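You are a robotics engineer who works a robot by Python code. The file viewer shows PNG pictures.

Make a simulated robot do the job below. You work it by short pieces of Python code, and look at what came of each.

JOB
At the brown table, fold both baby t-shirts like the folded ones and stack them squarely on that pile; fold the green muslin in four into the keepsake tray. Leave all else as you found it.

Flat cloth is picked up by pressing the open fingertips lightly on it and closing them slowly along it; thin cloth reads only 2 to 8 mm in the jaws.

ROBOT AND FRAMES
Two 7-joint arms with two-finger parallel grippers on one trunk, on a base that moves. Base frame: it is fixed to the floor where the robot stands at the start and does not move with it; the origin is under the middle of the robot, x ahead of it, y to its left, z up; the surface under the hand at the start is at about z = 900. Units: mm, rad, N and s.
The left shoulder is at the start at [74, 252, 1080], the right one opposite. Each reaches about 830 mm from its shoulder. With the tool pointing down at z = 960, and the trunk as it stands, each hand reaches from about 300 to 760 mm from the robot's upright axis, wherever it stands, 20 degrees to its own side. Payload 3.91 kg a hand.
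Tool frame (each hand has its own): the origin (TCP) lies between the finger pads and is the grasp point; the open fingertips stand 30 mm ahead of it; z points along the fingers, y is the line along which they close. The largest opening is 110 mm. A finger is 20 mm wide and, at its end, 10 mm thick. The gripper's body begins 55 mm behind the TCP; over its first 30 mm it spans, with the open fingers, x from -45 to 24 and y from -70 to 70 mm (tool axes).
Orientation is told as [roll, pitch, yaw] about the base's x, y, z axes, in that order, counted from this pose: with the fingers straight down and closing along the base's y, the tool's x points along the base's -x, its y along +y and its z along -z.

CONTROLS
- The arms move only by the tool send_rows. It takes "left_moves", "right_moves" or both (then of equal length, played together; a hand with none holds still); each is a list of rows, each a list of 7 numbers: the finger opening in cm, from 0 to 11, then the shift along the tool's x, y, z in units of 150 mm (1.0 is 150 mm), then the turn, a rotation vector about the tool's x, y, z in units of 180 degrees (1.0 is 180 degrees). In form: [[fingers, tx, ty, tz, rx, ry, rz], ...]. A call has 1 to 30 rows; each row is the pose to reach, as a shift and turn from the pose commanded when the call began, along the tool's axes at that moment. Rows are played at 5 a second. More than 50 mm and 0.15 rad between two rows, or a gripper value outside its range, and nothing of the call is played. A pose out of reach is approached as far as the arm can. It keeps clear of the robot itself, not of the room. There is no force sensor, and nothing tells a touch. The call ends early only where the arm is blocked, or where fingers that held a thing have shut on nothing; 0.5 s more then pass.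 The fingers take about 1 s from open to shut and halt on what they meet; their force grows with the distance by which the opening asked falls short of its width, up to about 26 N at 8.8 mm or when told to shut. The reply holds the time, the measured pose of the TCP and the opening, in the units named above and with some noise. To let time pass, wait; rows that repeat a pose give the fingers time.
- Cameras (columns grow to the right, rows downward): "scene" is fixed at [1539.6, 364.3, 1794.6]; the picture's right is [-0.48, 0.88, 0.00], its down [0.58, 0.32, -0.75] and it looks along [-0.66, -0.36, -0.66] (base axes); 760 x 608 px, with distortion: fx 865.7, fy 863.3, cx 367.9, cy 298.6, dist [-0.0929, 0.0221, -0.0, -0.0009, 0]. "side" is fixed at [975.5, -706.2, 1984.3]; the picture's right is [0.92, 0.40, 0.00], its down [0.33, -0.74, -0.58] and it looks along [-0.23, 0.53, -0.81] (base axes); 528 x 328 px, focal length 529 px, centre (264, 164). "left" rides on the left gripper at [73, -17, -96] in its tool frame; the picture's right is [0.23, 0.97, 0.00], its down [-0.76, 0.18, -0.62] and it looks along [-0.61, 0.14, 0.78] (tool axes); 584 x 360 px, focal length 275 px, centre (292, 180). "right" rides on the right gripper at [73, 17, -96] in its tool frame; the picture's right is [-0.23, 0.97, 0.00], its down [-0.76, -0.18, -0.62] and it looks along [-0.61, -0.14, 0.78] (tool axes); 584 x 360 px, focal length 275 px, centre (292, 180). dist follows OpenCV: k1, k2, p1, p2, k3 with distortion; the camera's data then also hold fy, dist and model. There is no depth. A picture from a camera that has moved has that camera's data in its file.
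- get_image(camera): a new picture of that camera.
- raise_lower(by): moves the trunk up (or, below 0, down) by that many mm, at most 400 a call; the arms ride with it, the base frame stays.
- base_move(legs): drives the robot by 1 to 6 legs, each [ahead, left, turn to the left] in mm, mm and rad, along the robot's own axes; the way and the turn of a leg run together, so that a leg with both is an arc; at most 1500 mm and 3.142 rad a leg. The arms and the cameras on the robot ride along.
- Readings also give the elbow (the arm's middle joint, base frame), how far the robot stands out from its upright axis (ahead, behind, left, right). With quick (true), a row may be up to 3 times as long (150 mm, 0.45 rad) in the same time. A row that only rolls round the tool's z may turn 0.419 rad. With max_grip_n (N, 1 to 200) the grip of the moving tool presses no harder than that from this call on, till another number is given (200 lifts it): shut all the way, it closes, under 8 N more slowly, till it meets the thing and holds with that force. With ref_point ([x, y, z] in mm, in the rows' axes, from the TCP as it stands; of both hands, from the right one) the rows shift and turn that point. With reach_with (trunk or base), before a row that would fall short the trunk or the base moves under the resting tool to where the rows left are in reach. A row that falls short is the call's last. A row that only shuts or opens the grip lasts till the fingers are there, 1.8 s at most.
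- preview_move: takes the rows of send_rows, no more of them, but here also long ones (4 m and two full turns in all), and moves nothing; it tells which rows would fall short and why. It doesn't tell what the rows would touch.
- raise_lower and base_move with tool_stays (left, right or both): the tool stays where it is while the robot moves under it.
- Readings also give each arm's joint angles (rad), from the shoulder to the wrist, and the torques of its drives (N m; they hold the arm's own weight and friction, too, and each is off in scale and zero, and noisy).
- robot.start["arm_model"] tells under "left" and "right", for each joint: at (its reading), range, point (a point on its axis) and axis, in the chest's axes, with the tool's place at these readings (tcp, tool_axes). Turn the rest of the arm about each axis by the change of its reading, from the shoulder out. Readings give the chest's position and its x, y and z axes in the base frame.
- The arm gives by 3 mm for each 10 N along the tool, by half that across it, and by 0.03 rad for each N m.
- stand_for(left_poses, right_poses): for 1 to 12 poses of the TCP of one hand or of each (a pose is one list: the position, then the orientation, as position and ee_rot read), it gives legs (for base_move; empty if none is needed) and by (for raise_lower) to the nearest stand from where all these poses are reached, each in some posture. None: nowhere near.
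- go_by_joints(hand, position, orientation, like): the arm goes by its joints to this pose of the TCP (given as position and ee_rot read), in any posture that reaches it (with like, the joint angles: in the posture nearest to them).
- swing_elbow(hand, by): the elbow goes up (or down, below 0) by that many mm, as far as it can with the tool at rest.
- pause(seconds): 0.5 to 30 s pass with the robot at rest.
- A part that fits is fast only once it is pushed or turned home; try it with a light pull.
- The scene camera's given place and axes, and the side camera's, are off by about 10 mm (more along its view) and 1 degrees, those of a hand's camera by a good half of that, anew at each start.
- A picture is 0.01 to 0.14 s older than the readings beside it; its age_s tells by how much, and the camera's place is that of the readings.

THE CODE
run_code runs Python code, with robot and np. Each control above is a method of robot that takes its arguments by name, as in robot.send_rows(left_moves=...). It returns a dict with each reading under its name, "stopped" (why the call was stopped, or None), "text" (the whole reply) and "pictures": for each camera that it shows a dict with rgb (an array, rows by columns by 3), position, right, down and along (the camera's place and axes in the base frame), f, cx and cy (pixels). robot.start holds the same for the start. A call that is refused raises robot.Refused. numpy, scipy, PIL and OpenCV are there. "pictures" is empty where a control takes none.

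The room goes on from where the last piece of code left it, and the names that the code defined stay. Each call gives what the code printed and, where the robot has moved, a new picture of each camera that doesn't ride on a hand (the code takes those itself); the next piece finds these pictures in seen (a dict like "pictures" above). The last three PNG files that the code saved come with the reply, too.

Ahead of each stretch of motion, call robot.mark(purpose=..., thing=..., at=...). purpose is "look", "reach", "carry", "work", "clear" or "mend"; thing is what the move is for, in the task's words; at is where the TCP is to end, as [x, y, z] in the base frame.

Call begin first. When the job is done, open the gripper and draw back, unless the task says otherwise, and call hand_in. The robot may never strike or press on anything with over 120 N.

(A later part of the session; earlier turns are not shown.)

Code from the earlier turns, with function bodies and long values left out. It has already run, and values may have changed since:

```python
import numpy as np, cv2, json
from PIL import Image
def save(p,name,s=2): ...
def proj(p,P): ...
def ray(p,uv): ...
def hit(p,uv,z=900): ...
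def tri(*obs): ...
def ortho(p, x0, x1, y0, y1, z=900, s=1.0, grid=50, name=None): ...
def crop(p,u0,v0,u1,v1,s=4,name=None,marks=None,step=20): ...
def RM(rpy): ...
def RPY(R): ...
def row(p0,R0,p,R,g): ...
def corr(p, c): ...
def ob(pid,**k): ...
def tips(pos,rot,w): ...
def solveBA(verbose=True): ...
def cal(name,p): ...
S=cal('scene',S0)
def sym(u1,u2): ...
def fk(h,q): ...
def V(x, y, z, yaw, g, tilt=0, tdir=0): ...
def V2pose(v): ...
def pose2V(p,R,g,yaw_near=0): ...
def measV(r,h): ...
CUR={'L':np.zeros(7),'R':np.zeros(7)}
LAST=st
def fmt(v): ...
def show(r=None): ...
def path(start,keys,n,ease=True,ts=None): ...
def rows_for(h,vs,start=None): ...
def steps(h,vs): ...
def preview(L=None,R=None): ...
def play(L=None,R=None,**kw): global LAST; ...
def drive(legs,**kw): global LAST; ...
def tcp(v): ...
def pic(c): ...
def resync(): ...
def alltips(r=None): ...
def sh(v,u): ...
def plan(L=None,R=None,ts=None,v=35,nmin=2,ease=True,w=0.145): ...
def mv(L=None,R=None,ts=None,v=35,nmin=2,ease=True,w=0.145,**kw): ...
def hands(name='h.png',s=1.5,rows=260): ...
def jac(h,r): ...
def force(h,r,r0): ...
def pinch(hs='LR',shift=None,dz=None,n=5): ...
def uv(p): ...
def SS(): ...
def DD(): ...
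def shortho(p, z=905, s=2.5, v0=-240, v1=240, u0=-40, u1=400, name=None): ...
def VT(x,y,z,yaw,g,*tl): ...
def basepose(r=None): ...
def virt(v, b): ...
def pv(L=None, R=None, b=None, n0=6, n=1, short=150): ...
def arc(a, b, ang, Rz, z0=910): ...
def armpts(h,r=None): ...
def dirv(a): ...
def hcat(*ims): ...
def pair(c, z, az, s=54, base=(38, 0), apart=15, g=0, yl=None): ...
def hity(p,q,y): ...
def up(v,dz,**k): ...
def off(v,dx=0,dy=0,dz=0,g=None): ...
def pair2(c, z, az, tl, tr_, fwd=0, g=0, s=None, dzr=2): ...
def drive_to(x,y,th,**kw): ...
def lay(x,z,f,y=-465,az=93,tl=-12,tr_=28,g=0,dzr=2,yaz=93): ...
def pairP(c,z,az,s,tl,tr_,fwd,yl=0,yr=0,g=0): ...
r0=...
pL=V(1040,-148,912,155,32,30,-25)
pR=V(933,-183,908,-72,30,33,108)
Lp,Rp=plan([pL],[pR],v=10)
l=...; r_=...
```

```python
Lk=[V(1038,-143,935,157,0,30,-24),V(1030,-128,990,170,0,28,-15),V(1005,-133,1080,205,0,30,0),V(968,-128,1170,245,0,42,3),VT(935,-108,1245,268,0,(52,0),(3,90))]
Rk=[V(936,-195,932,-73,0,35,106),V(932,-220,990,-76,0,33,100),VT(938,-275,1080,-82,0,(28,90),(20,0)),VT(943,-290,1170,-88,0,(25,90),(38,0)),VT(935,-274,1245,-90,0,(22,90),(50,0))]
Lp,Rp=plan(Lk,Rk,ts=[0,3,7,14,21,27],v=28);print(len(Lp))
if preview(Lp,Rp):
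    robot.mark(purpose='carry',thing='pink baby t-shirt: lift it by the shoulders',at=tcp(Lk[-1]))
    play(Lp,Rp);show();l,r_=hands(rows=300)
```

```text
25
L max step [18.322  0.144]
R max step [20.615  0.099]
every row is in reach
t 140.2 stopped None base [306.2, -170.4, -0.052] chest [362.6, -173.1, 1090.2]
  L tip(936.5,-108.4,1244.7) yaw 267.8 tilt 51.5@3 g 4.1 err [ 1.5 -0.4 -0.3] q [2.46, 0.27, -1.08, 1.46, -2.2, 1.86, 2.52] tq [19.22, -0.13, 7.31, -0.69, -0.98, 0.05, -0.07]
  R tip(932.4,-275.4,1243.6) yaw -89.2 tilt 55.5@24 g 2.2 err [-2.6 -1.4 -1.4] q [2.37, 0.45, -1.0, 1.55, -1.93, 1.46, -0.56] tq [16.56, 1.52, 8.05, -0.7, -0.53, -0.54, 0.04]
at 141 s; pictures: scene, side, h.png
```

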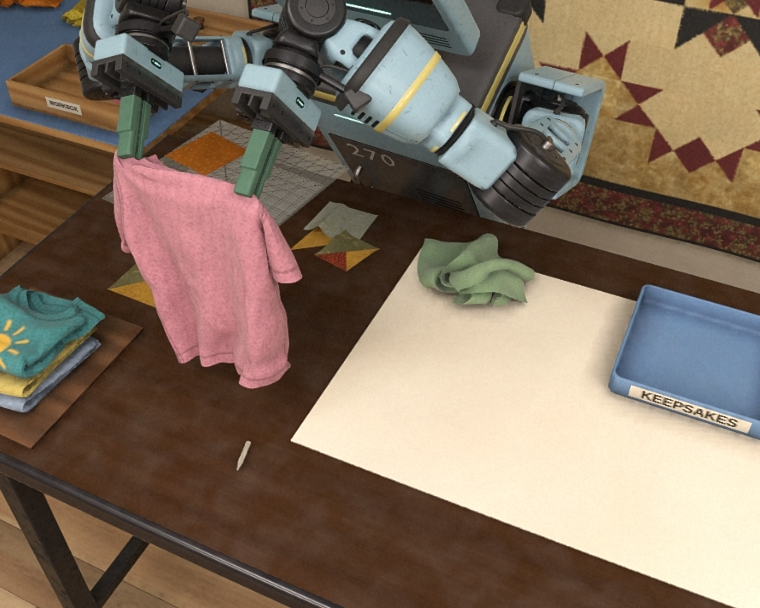

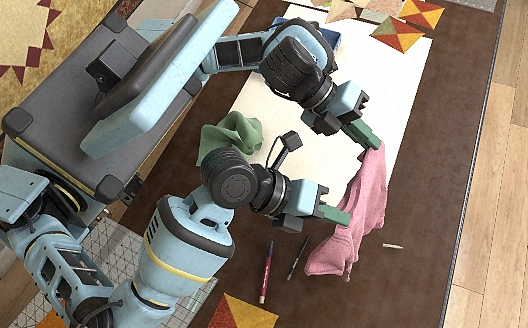

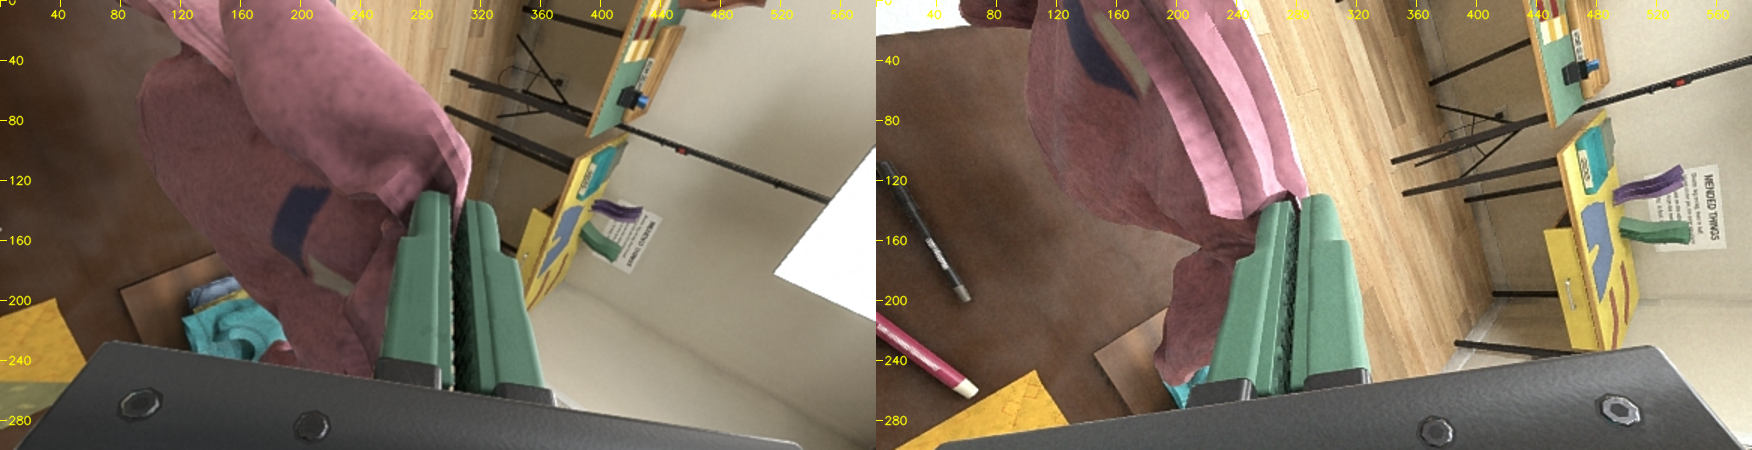

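```python
s_=SS();d_=DD()
print('hem',tri((s_,(188,362)),(d_,(306,270))))
robot.mark(purpose='carry',thing='pink baby t-shirt',at=[880,220,1260])
drive_to(280,140,0.0);show();l,r_=hands(rows=300)
s_=pic('scene');d_=pic('side')
Image.fromarray(hcat(crop(s_,330,180,640,500,2.4),crop(d_,290,40,440,200,4.8))).save('a.png')
```

```text
hem (array([ 899.2, -246.2,  908.5]), [30.1, 30.1])
t 144.3 stopped None base [277.7, 138.7, 0.008] chest [336.0, 142.6, 1090.3]
  L tip(905.4,238.3,1244.7) yaw 270.9 tilt 51.5@6 g 4.1 err [0. 0. 0.] q [2.46, 0.27, -1.08, 1.46, -2.2, 1.86, 2.52] tq [19.27, -0.17, 7.26, -0.63, -1.02, -0.04, 0.03]
  R tip(910.7,70.4,1243.6) yaw -86.3 tilt 55.5@27 g 2.2 err [0. 0. 0.] q [2.37, 0.45, -1.0, 1.55, -1.93, 1.46, -0.56] tq [17.09, 0.76, 7.77, -1.12, -0.59, -0.43, 0.03]
at 145 s; pictures: scene, side, h.png, a.png
```

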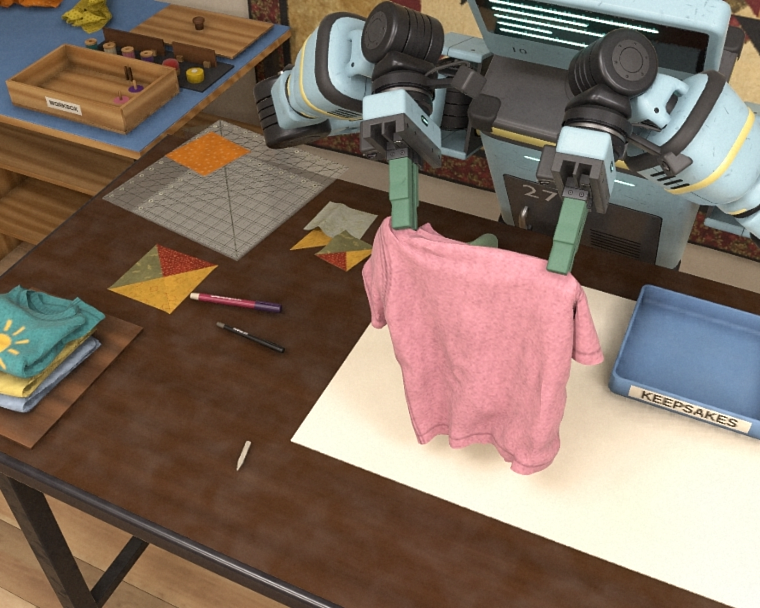

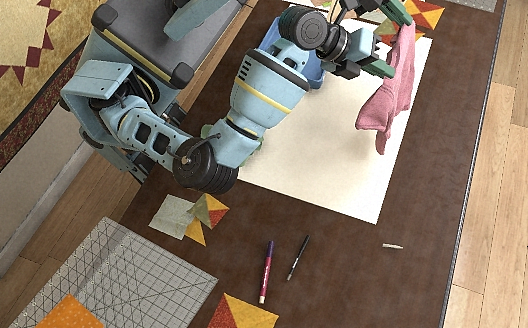

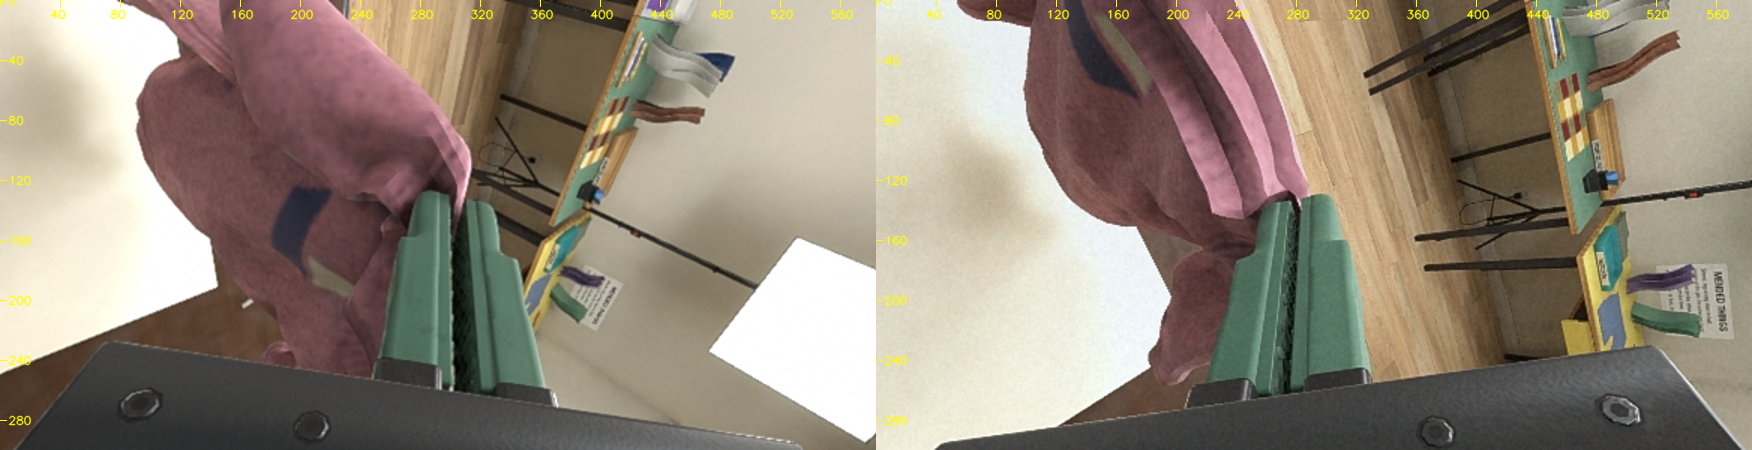

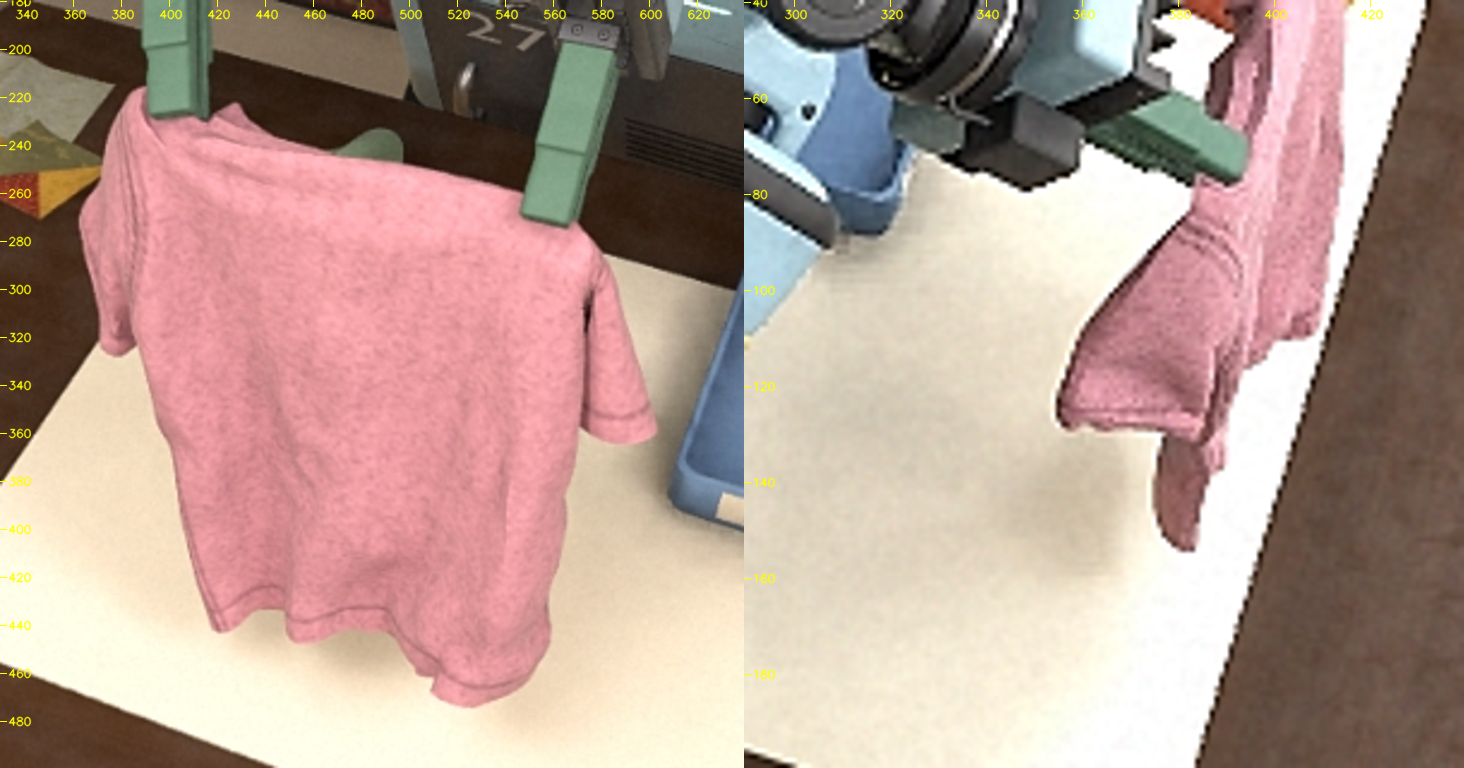

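```python
print('hem',tri((s_,(420,442)),(d_,(383,154))))
yc=145
def layP(x,z,f,b,tr_=22,tl=0,s=84): return VT(x,yc+s,z,270-b,0,(f,0),(tl,90)),VT(x,yc-s,z,-90+b,0,(f,0),(tr_,90))
K=[layP(1010,1250,62,6),layP(1085,1232,68,12),layP(1075,1185,66,20),layP(990,1120,54,32,16),layP(890,1062,40,38,12)]
K2=[layP(800,995,28,36,10),layP(740,942,20,22,8),layP(716,918,18,10,8)]
Lp,Rp=plan([k[0] for k in K],[k[1] for k in K],ts=[0,10,18,23,34,46],v=30);print(len(Lp))
print(pv([k[0] for k in K+K2],[k[1] for k in K+K2],n0=3,n=3,short=250))
if preview(Lp,Rp):
    robot.mark(purpose='carry',thing='pink baby t-shirt: lay it out flat',at=tcp(K2[-1][0]))
    play(Lp,Rp);show();l,r_=hands(rows=300)
```

```text
hem (array([939.7, 112.4, 948.3]), [0.4, 0.4])
22
every row is in reach
L max step [28.207  0.08 ]
R max step [28.35   0.083]
every row is in reach
t 150.5 stopped None base [277.7, 138.9, 0.008] chest [336.0, 142.4, 1090.4]
  L tip(888.7,228.3,1062.2) yaw 231.4 tilt 39.5@-1 g 4.1 err [-1.3 -0.7  0.2] q [2.23, 0.42, -1.26, 1.76, -2.07, 1.7, 2.11] tq [19.51, 0.1, 8.2, -0.99, -0.74, 0.34, -0.09]
  R tip(892.1,62.0,1061.4) yaw -51.9 tilt 42.6@17 g 2.2 err [ 2.1  1.  -0.6] q [2.23, 0.55, -1.28, 1.82, -2.0, 1.46, -0.98] tq [17.36, 1.16, 9.12, -1.46, -0.51, 0.09, 0.01]
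at 151 s; pictures: scene, side, h.png
```

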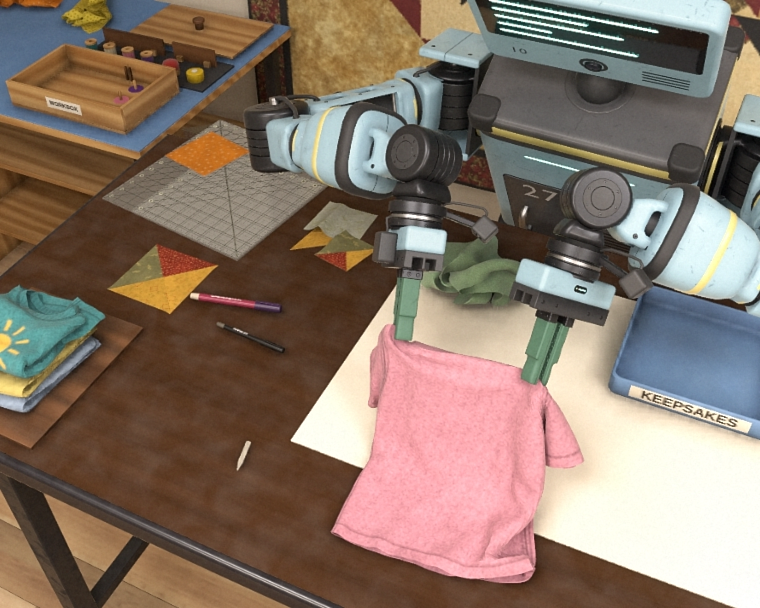

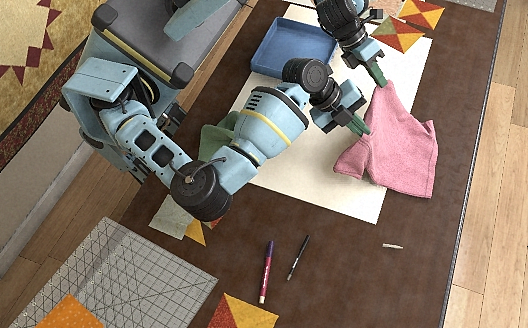

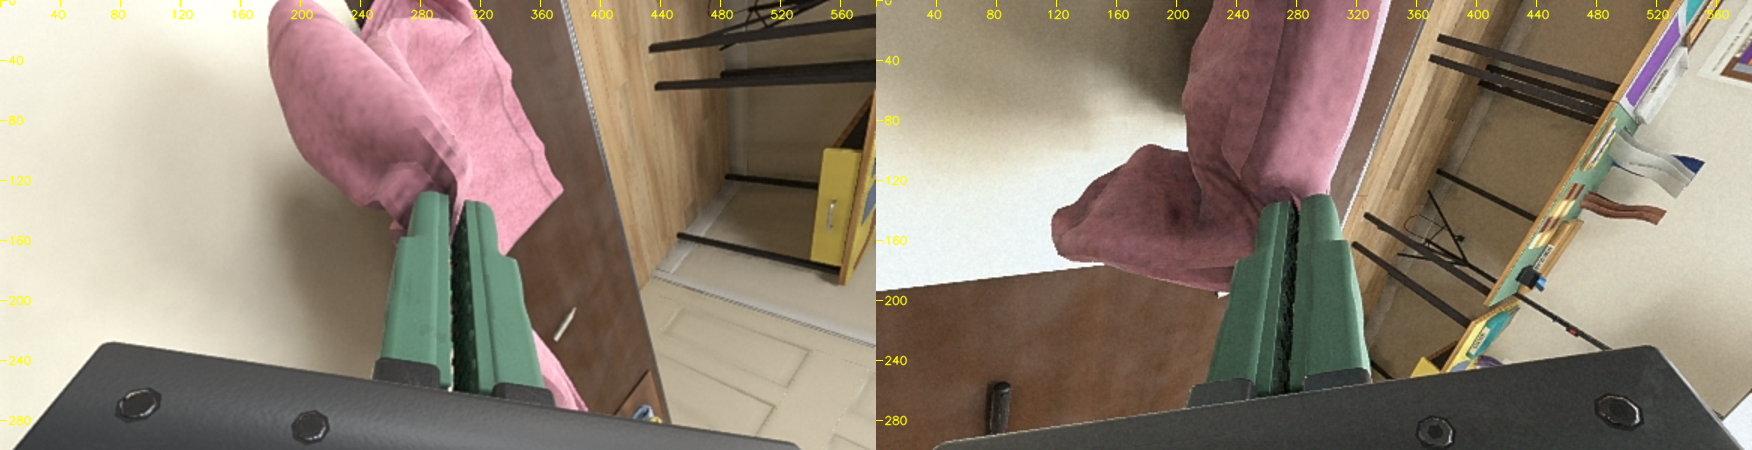

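```python
s_=SS();d_=DD()
print('Rsleeve D',tri((d_,(333.5,168)),(r_,(119,160))),proj(s_,tri((d_,(333.5,168)),(r_,(119,160)))[0]))
print('Rsleeve E',tri((d_,(360,178)),(s_,(373,407))))
print('Lsleeve',tri((s_,(583,461)),(l,(183,8))))
print('hem',[hit(s_,q,904).round(0).tolist() for q in [(332,532),(533,581),(535,560)]])
Image.fromarray(hcat(crop(s_,320,310,600,600,2.6),crop(d_,320,70,450,210,5.4))).save('a.png')
```

```text
Rsleeve D (array([845.1,   5.3, 974.1]), [1.8, 1.8]) [377.24095194 350.6268965 ]
Rsleeve E (array([908.5,  30.3, 937.8]), [1.1, 1.1])
Lsleeve (array([903. , 306.7, 981.5]), [1.9, 1.9])
hem [[1077.0, 63.0, 904.0], [1031.0, 299.0, 904.0], [1004.0, 292.0, 904.0]]
at 151 s; pictures: a.png
```

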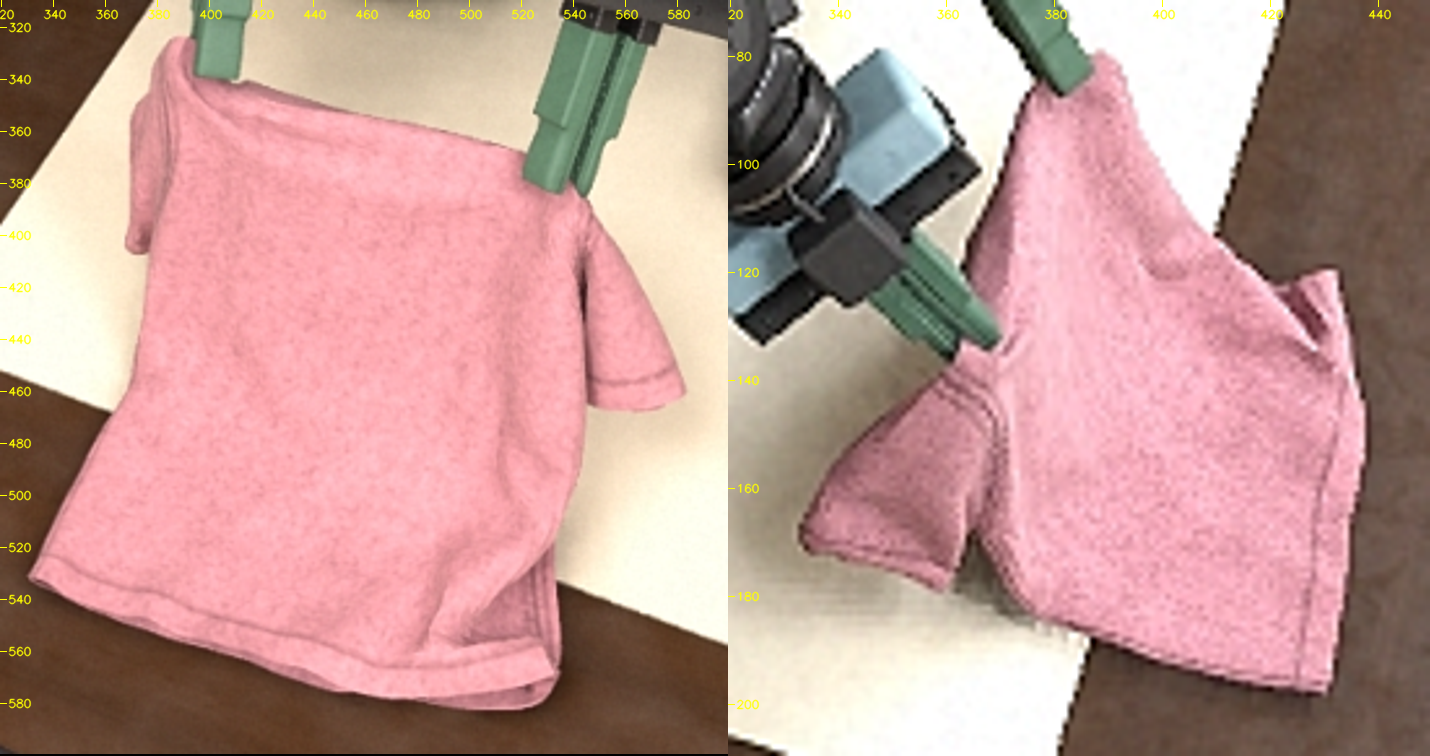

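```python
def layP(x,y,z,f,b,tr_=22,tl=0,s=84,g=0): return VT(x,y+s,z,270-b,g,(f,0),(tl,90)),VT(x,y-s,z,-90+b,g,(f,0),(tr_,90))
K2=[layP(838,148,1022,30,40,8),layP(785,160,975,24,38,4),layP(738,166,938,20,30,4),layP(708,166,919,18,22,4)]
Lp,Rp=plan([k[0] for k in K2],[k[1] for k in K2],ts=[0,6.5,13.5,19.5,23],v=22);print(len(Lp))
if preview(Lp,Rp):
    play(Lp,Rp);show();l,r_=hands(rows=300)
    Image.fromarray(hcat(ortho(pic('scene'),640,1100,-80,420,z=905,s=1.6),ortho(pic('side'),640,1100,-80,420,z=905,s=1.6))).save('a.png')
```

```text
14
L max step [20.366  0.055]
R max step [20.48   0.055]
every row is in reach
t 155.0 stopped None base [277.7, 138.9, 0.008] chest [336.0, 142.5, 1090.2]
  L tip(704.4,251.0,920.4) yaw 247.5 tilt 17.6@-1 g 4.1 err [-3.6  1.   1.4] q [2.09, 0.59, -1.37, 2.28, -1.77, 1.75, 2.82] tq [16.22, -0.33, 7.23, -0.55, -0.41, 0.65, 0.03]
  R tip(712.4,83.1,916.8) yaw -67.8 tilt 19.2@13 g 2.2 err [ 4.4  1.1 -2.2] q [2.07, 0.48, -1.38, 2.22, -1.83, 1.7, -0.27] tq [14.06, 0.85, 8.2, -0.62, -0.08, 0.49, 0.11]
at 155 s; pictures: scene, side, h.png, a.png
```

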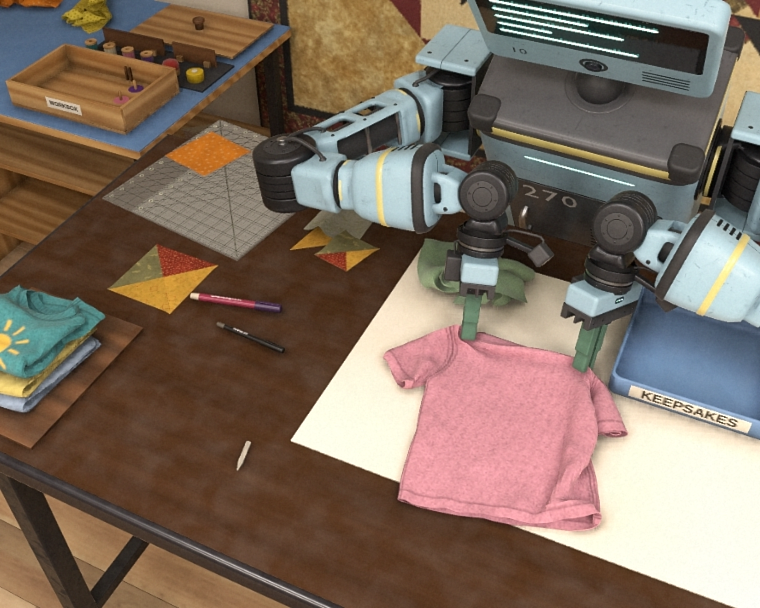

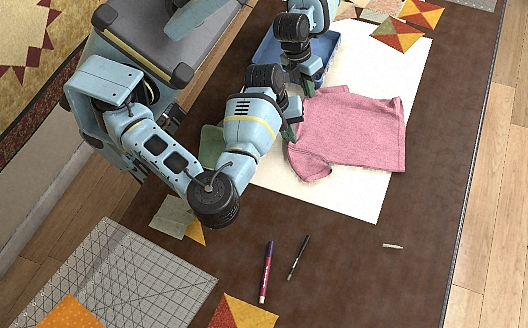

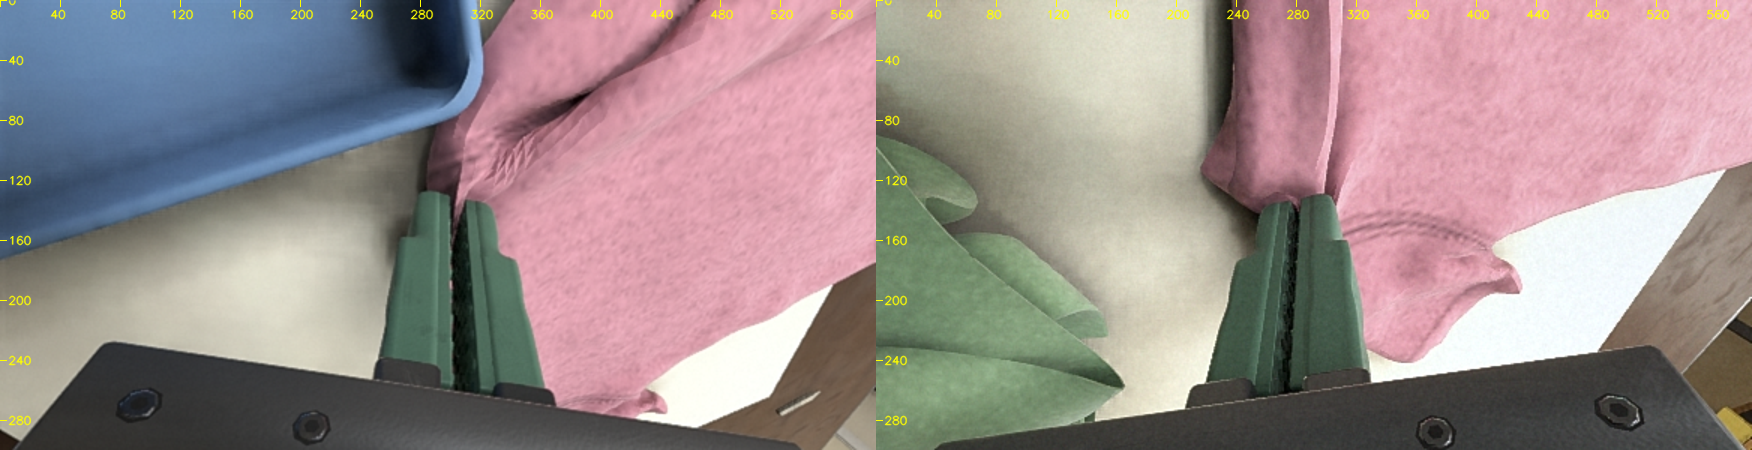

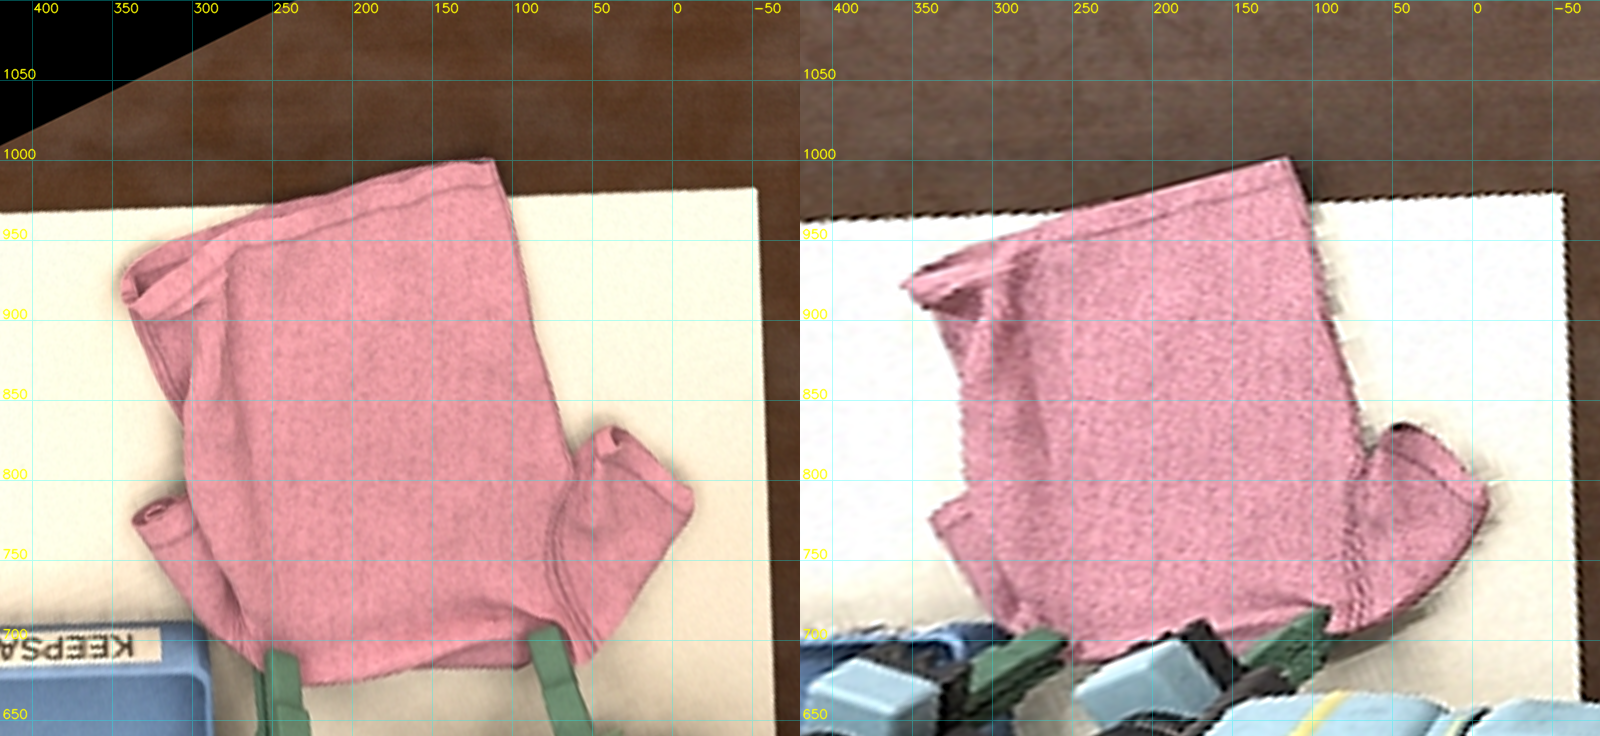

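```python
robot.mark(purpose='clear',thing='pink baby t-shirt',at=[720,250,1030])
sq=[(708,919,18,22,22),(707,919,18,22,24),(696,918,16,20,24),(684,919,14,18,24),(676,928,13,16,24),(676,948,12,14,26),(684,975,12,12,30),(698,1003,12,10,32)]
K=[layP(x,163,z,f,b,4,g=g) for x,z,f,b,g in sq]
play([k[0] for k in K],[k[1] for k in K]);resync();show();l,r_=hands(rows=300)
s_=pic('scene');d_=pic('side')
Image.fromarray(hcat(ortho(s_,620,1040,-50,400,z=905,s=1.9),ortho(d_,620,1040,-50,400,z=905,s=1.9))).save('a.png')
```

```text
t 157.4 stopped None base [277.7, 138.9, 0.008] chest [335.9, 142.4, 1089.5]
  L tip(695.0,248.5,1005.4) yaw 259.7 tilt 11.5@-0 g 33.0 err [0. 0. 0.] q [2.44, 0.58, -1.44, 2.14, -1.38, 1.68, 2.96] tq [15.03, -1.76, 8.39, -2.51, -0.41, 0.25, -0.08]
  R tip(701.2,79.2,1000.5) yaw -79.8 tilt 13.7@19 g 33.2 err [0. 0. 0.] q [2.32, 0.49, -1.33, 2.1, -1.48, 1.7, -0.11] tq [13.76, 1.12, 8.5, -1.67, -0.14, -0.04, 0.1]
at 157 s; pictures: scene, side, h.png, a.png
```

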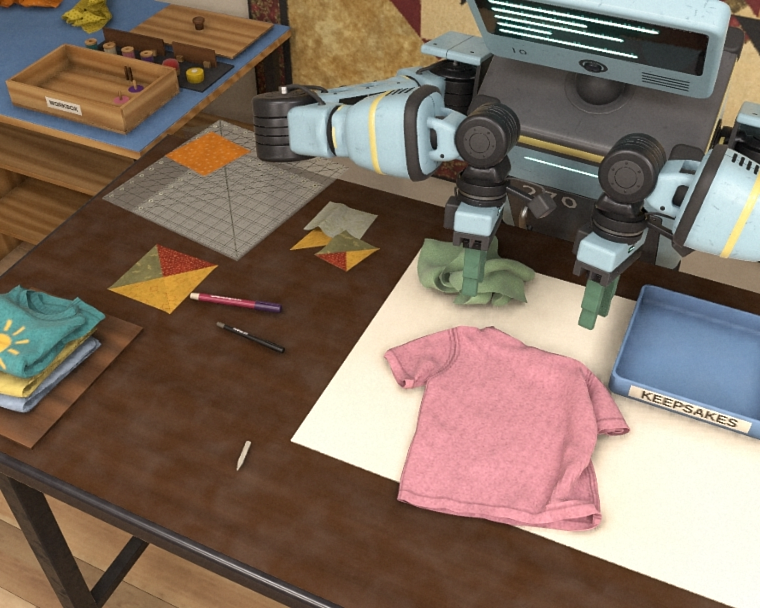

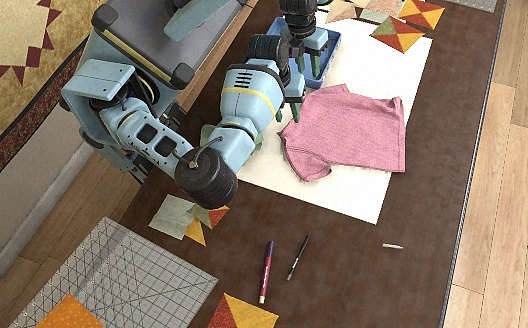

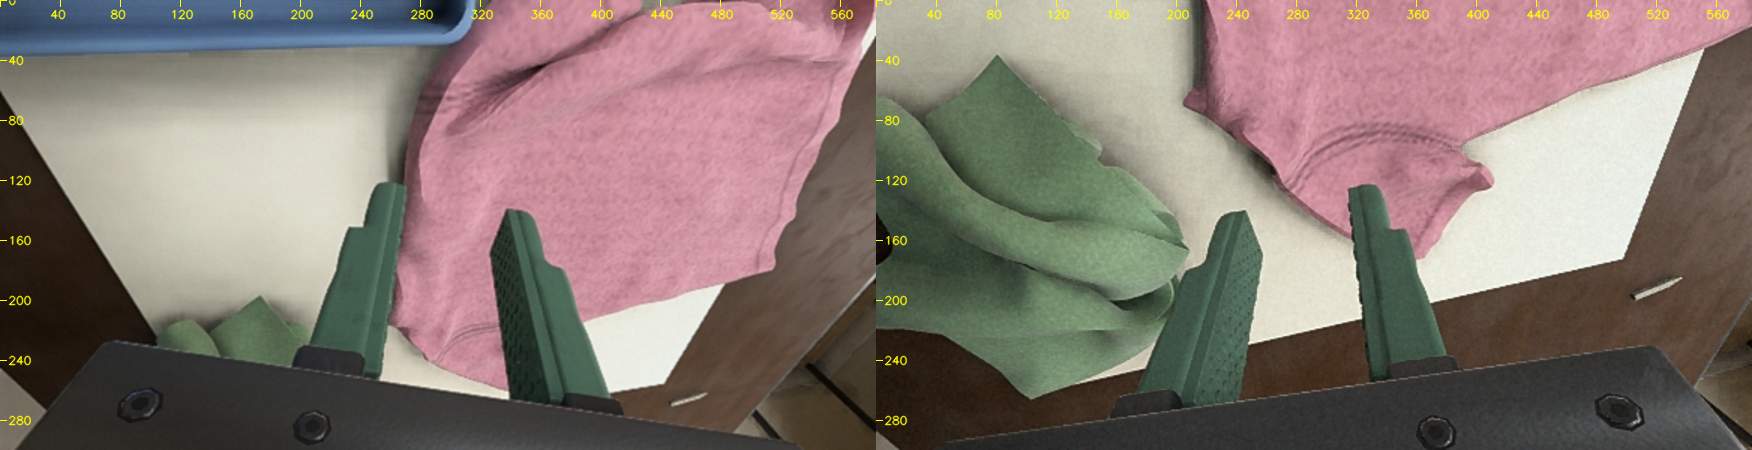

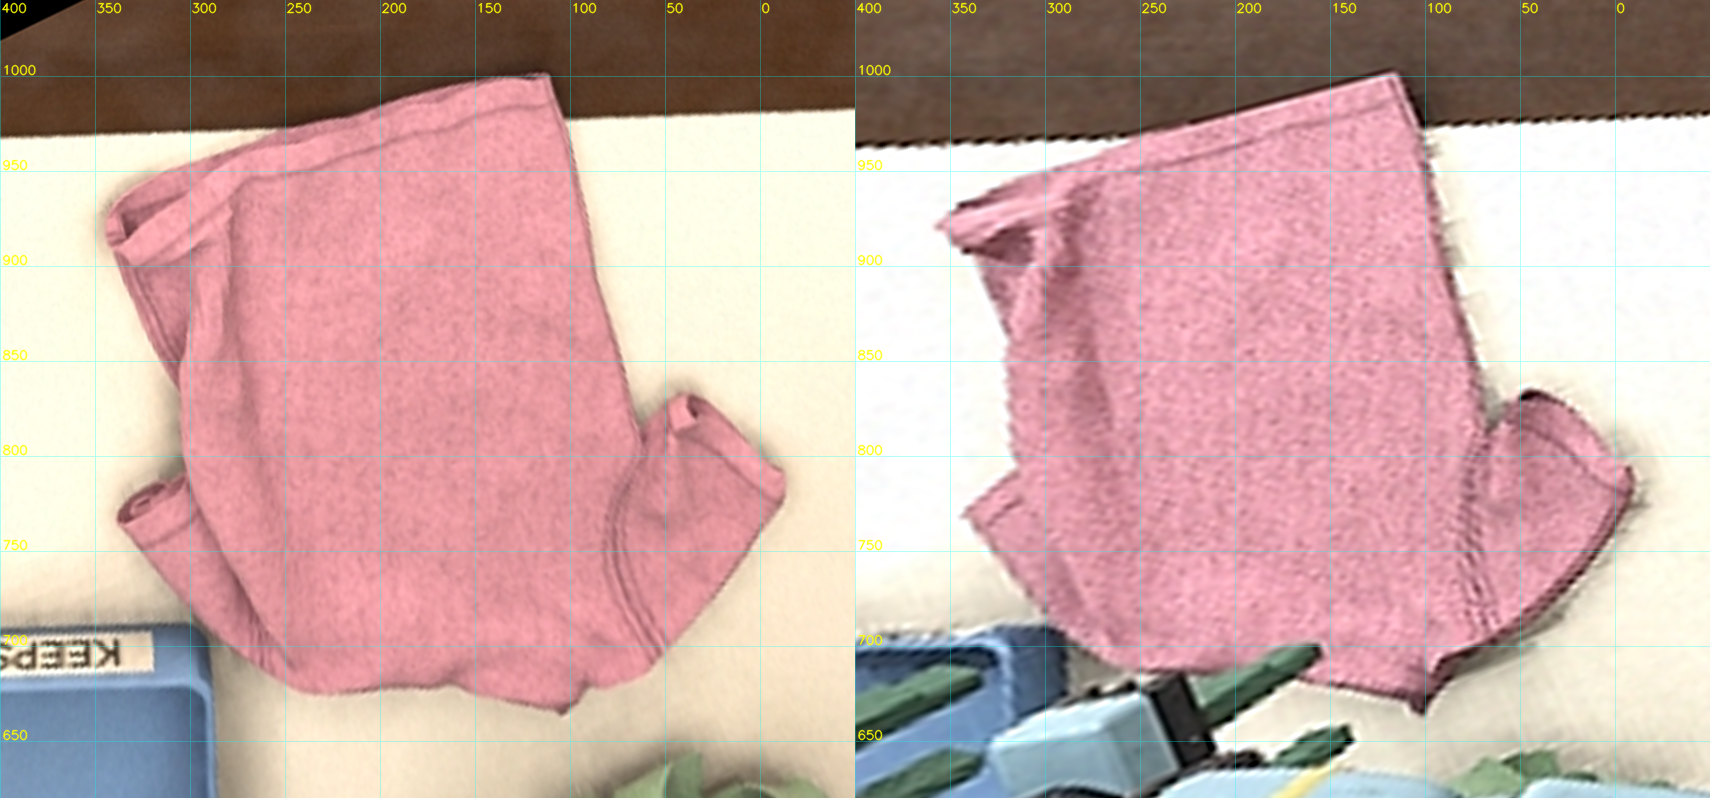

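```python
Image.fromarray(hcat(crop(s_,375,310,645,545,4),crop(d_,270,70,415,190,5))).save('a.png')
for nm,o in [('collarR',[(s_,(492,326)),(r_,(205,69))]),('seamR',[(s_,(453,329)),(r_,(276,120))]),('RD',[(s_,(385,353)),(r_,(362,172))]),('RE',[(s_,(404,386)),(r_,(411,120))]),('Rarmpit',[(s_,(425,382)),(r_,(390,97))]),('LD',[(s_,(629,431)),(d_,(346.5,85))]),('Lhem',[(s_,(600,517)),(d_,(400.5,97))]),('Rhem',[(s_,(399,498)),(d_,(405,171.5))])]:
    print(nm,tri(*o))
```

```text
collarR (array([658.5, 101.2, 898.7]), [0.3, 0.3])
seamR (array([706.9,  58.7, 915.7]), [0.5, 0.5])
RD (array([790.7, -10.5, 911.4]), [0.1, 0.1])
RE (array([835.2,  40.3, 912. ]), [0.9, 0.9])
Rarmpit (array([812.6,  62.6, 907.9]), [0.2, 0.2])
LD (array([775.6, 337.5, 909.1]), [3.1, 3.1])
Lhem (array([927. , 342.3, 919.6]), [2.0, 2.0])
Rhem (array([1002.3,  113.8,  909.1]), [1.4, 1.4])
at 157 s; pictures: a.png
```

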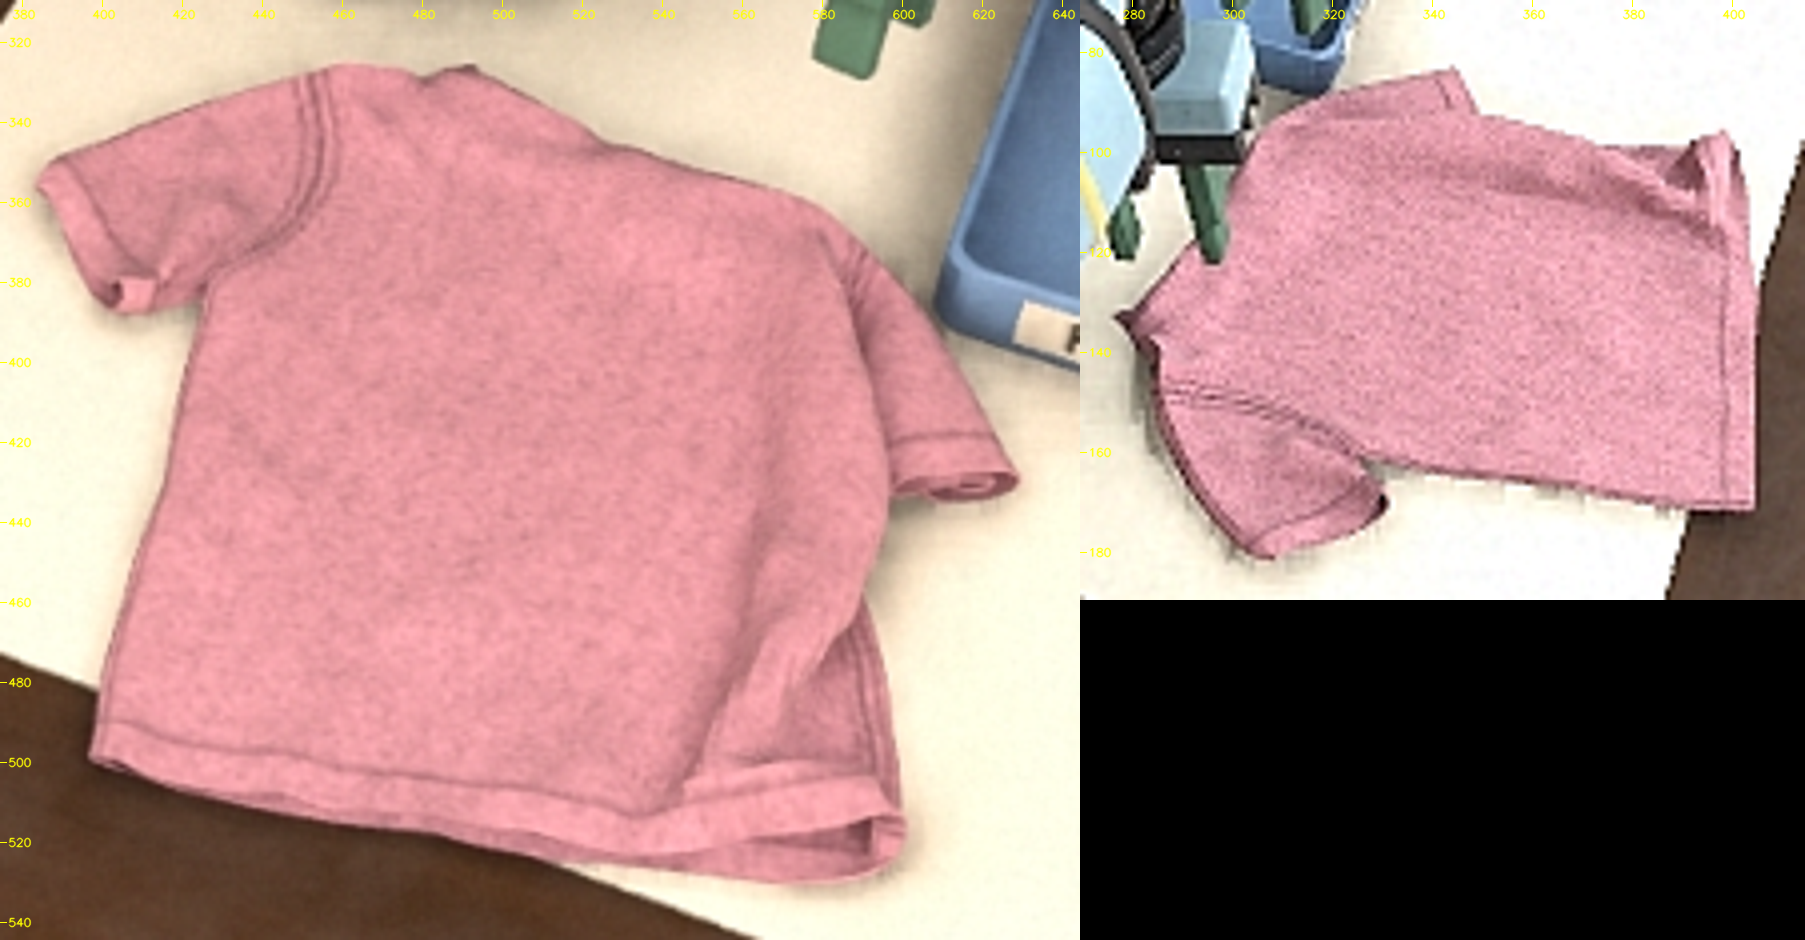

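```python
N0=np.array([653,146.]);U=dirv(15);W=dirv(105)
print([uv(p) for p in [(775.6,337.5),(787,305),(927,342),(1002,114),(790.7,-10.5),(835,40),(812.6,62.6),(658.5,101),(707,59)]])
pS=V(768,318,903,-228,34); pH=V(*sh(108,303),905,195,36,8,15)
Rk=[V(*sh(150,135),960,-205,0,18,15),V(*sh(125,122),1010,-180,0,28,15),V(*sh(104,125),1035,-168,0,32,15),V(*sh(108,122),995,-165,0,32,15),V(*sh(50,122),990,-158,0,32,15),V(*sh(-15,122),925,-150,0,32,15)]
Lk=[V(*sh(104,305),925,195,0,10,15),V(*sh(92,312),950,195,0,12,15),V(*sh(80,322),968,195,0,14,15),V(*sh(88,320),935,195,0,14,15),VT(*sh(66,320),935,195,0,(18,15),(10,105)),VT(*sh(42,320),920,195,0,(22,15),(22,105))]
for b in ([285,200,0],[285,240,0],[300,220,0.1]):
    print(b,pv([up(pH,60),pH]+Lk,[up(pS,40),pS]+Rk,b,n0=9,n=3,short=170))
```

```text
[array([153.2, 168. ]), array([118.9, 170.6]), array([118.4, 315.4]), array([-121.2,  328.8]), array([-186.8,   92.5]), array([-149.5,  148.4]), array([-121.9,  132.6]), array([-44.9,  -6.3]), array([-98. ,  29.6])]
[285, 200, 0] every row is in reach
[285, 240, 0] every row is in reach
[300, 220, 0.1] left hand would fall short: row 30 (row 30: the arm would meet the robot's body; short by 12.0 mm and 0.07 rad; no clear posture reaches the last pose from here; it does  | right hand would fall short: row 9, 10, 11, 12 (row 9: the arm would meet the other arm; short by 5.0 mm and 0.105 rad; another posture of the arm reaches the last pose;
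at 157 s; pictures: scene, side
```

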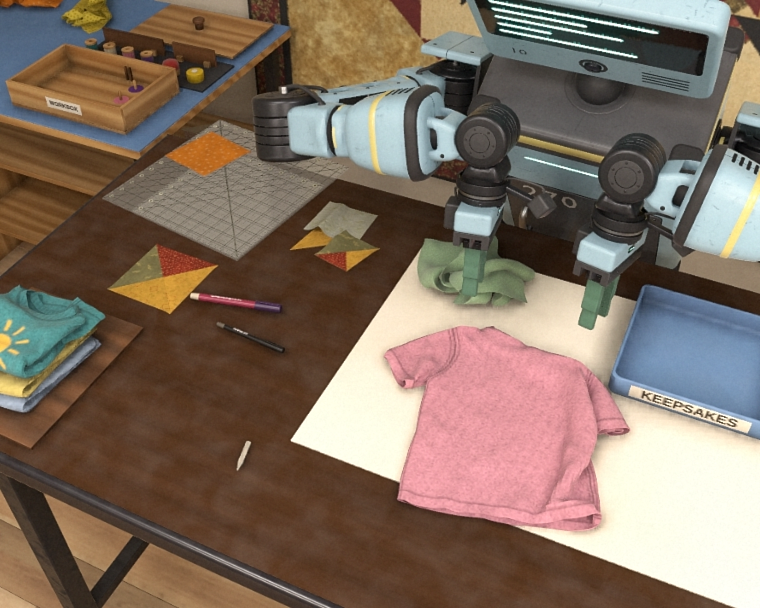

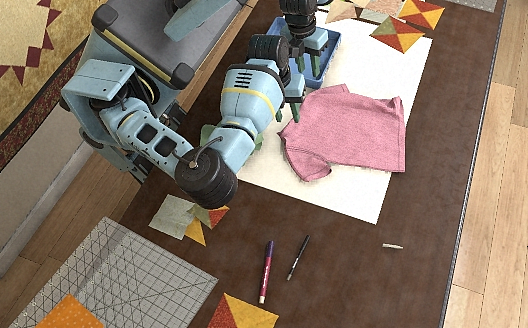

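```python
pS=V(769,318,903,-228,34); pH=V(*sh(108,303),905,195,36,6,15)
robot.mark(purpose='reach',thing='pink baby t-shirt: left sleeve and hem corner',at=tcp(pS))
drive_to(288,218,0.0)
Lp,Rp=plan([V(870,335,1010,215,36,6,15),up(pH,62),up(pH,32)],[V(735,205,1000,-160,34,6,19),up(pS,62),up(pS,24)],ts=[0,5.5,10,11.5],v=30);print(len(Lp))
if preview(Lp,Rp):
    play(Lp,Rp);resync();show();l,r_=hands();r0=LAST
```

```text
35
L max step [11.775  0.053]
R max step [14.816  0.142]
every row is in reach
t 167.5 stopped None base [289.5, 215.4, -0.0] chest [345.2, 218.6, 1088.8]
  L tip(916.5,327.9,935.3) yaw 194.7 tilt 5.3@16 g 36.0 err [0. 0. 0.] q [2.23, 0.31, -1.52, 1.22, -1.59, 1.66, 1.16] tq [22.44, -0.55, 8.02, -0.21, -0.26, 0.13, 0.14]
  R tip(769.6,318.3,928.9) yaw -227.3 tilt 0.9@16 g 33.2 err [0. 0. 0.] q [2.3, -0.07, -1.58, 1.34, -1.4, 1.58, 2.23] tq [17.37, 1.94, 8.79, -1.04, 0.18, 0.04, 0.01]
at 168 s; pictures: scene, side, h.png
```

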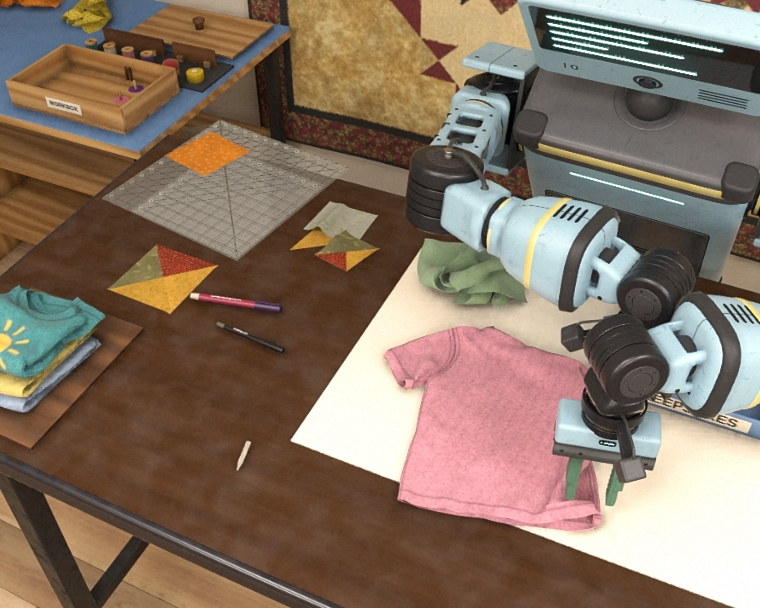

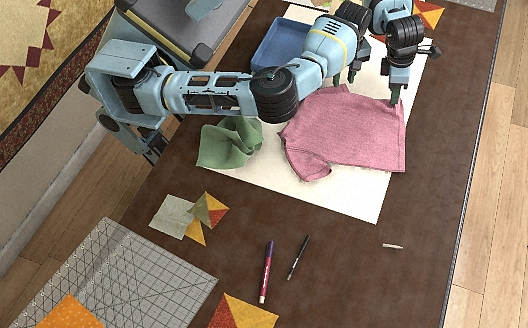

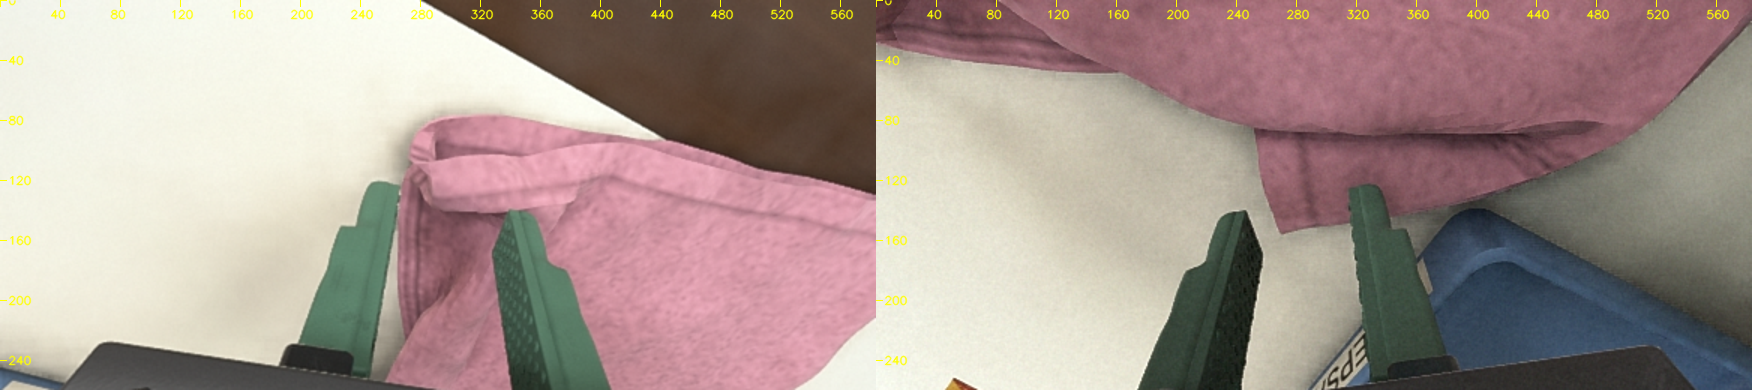

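```python
print('L',[uv(hit(l,q,z)) for q,z in [((290,138),922),((340,141),925),((290,79),903),((266,160),906),((266,200),906),((274,105),915)]],uv(CUR['L']))
print('R',[hit(r_,q,z).round(0)[:2].tolist() for q,z in [((269,155),908),((320,148),908),((254,90),908),((320,88),925)]])
pH=V(*sh(106,288),903,195,36,6,15)
Dl=hit(r_,(269,155),908)[:2]; pS=V(*(Dl-15*dirv(42)+15*dirv(-48)),901,-228,34); print(pS[:2])
Lp,Rp=plan([up(pH,22),pH],[up(pS,17),pS],ts=[0,1,2.2],v=9)
if preview(Lp,Rp):
    robot.mark(purpose='work',thing='pink baby t-shirt: pinch the left side',at=tcp(pS))
    play(Lp,Rp);show();print([force(h,LAST,r0) for h in 'LR']);l,r_=hands()
```

```text
L [array([111.8, 299.7]), array([ 84. , 305.3]), array([117.8, 327.3]), array([122.2, 273.6]), array([116.5, 240.6]), array([124.2, 314.3])] [107.5 301.6]
R [[770.0, 342.0], [745.0, 322.0], [796.0, 309.0], [770.0, 286.0]]
[768.67583984 321.02053117]
L max step [7.595 0.   ]
R max step [5.973 0.   ]
left hand would fall short: row 2, 3, 4, 5, 6 (row 2: the arm would meet the other arm; short by 4.0 mm and 0.0 rad; the last pose is in reach with the trunk moved by -100.0 mm; with reach_with the robot looks for a place from which the rows are in reach)
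at 168 s; pictures: scene, side
```

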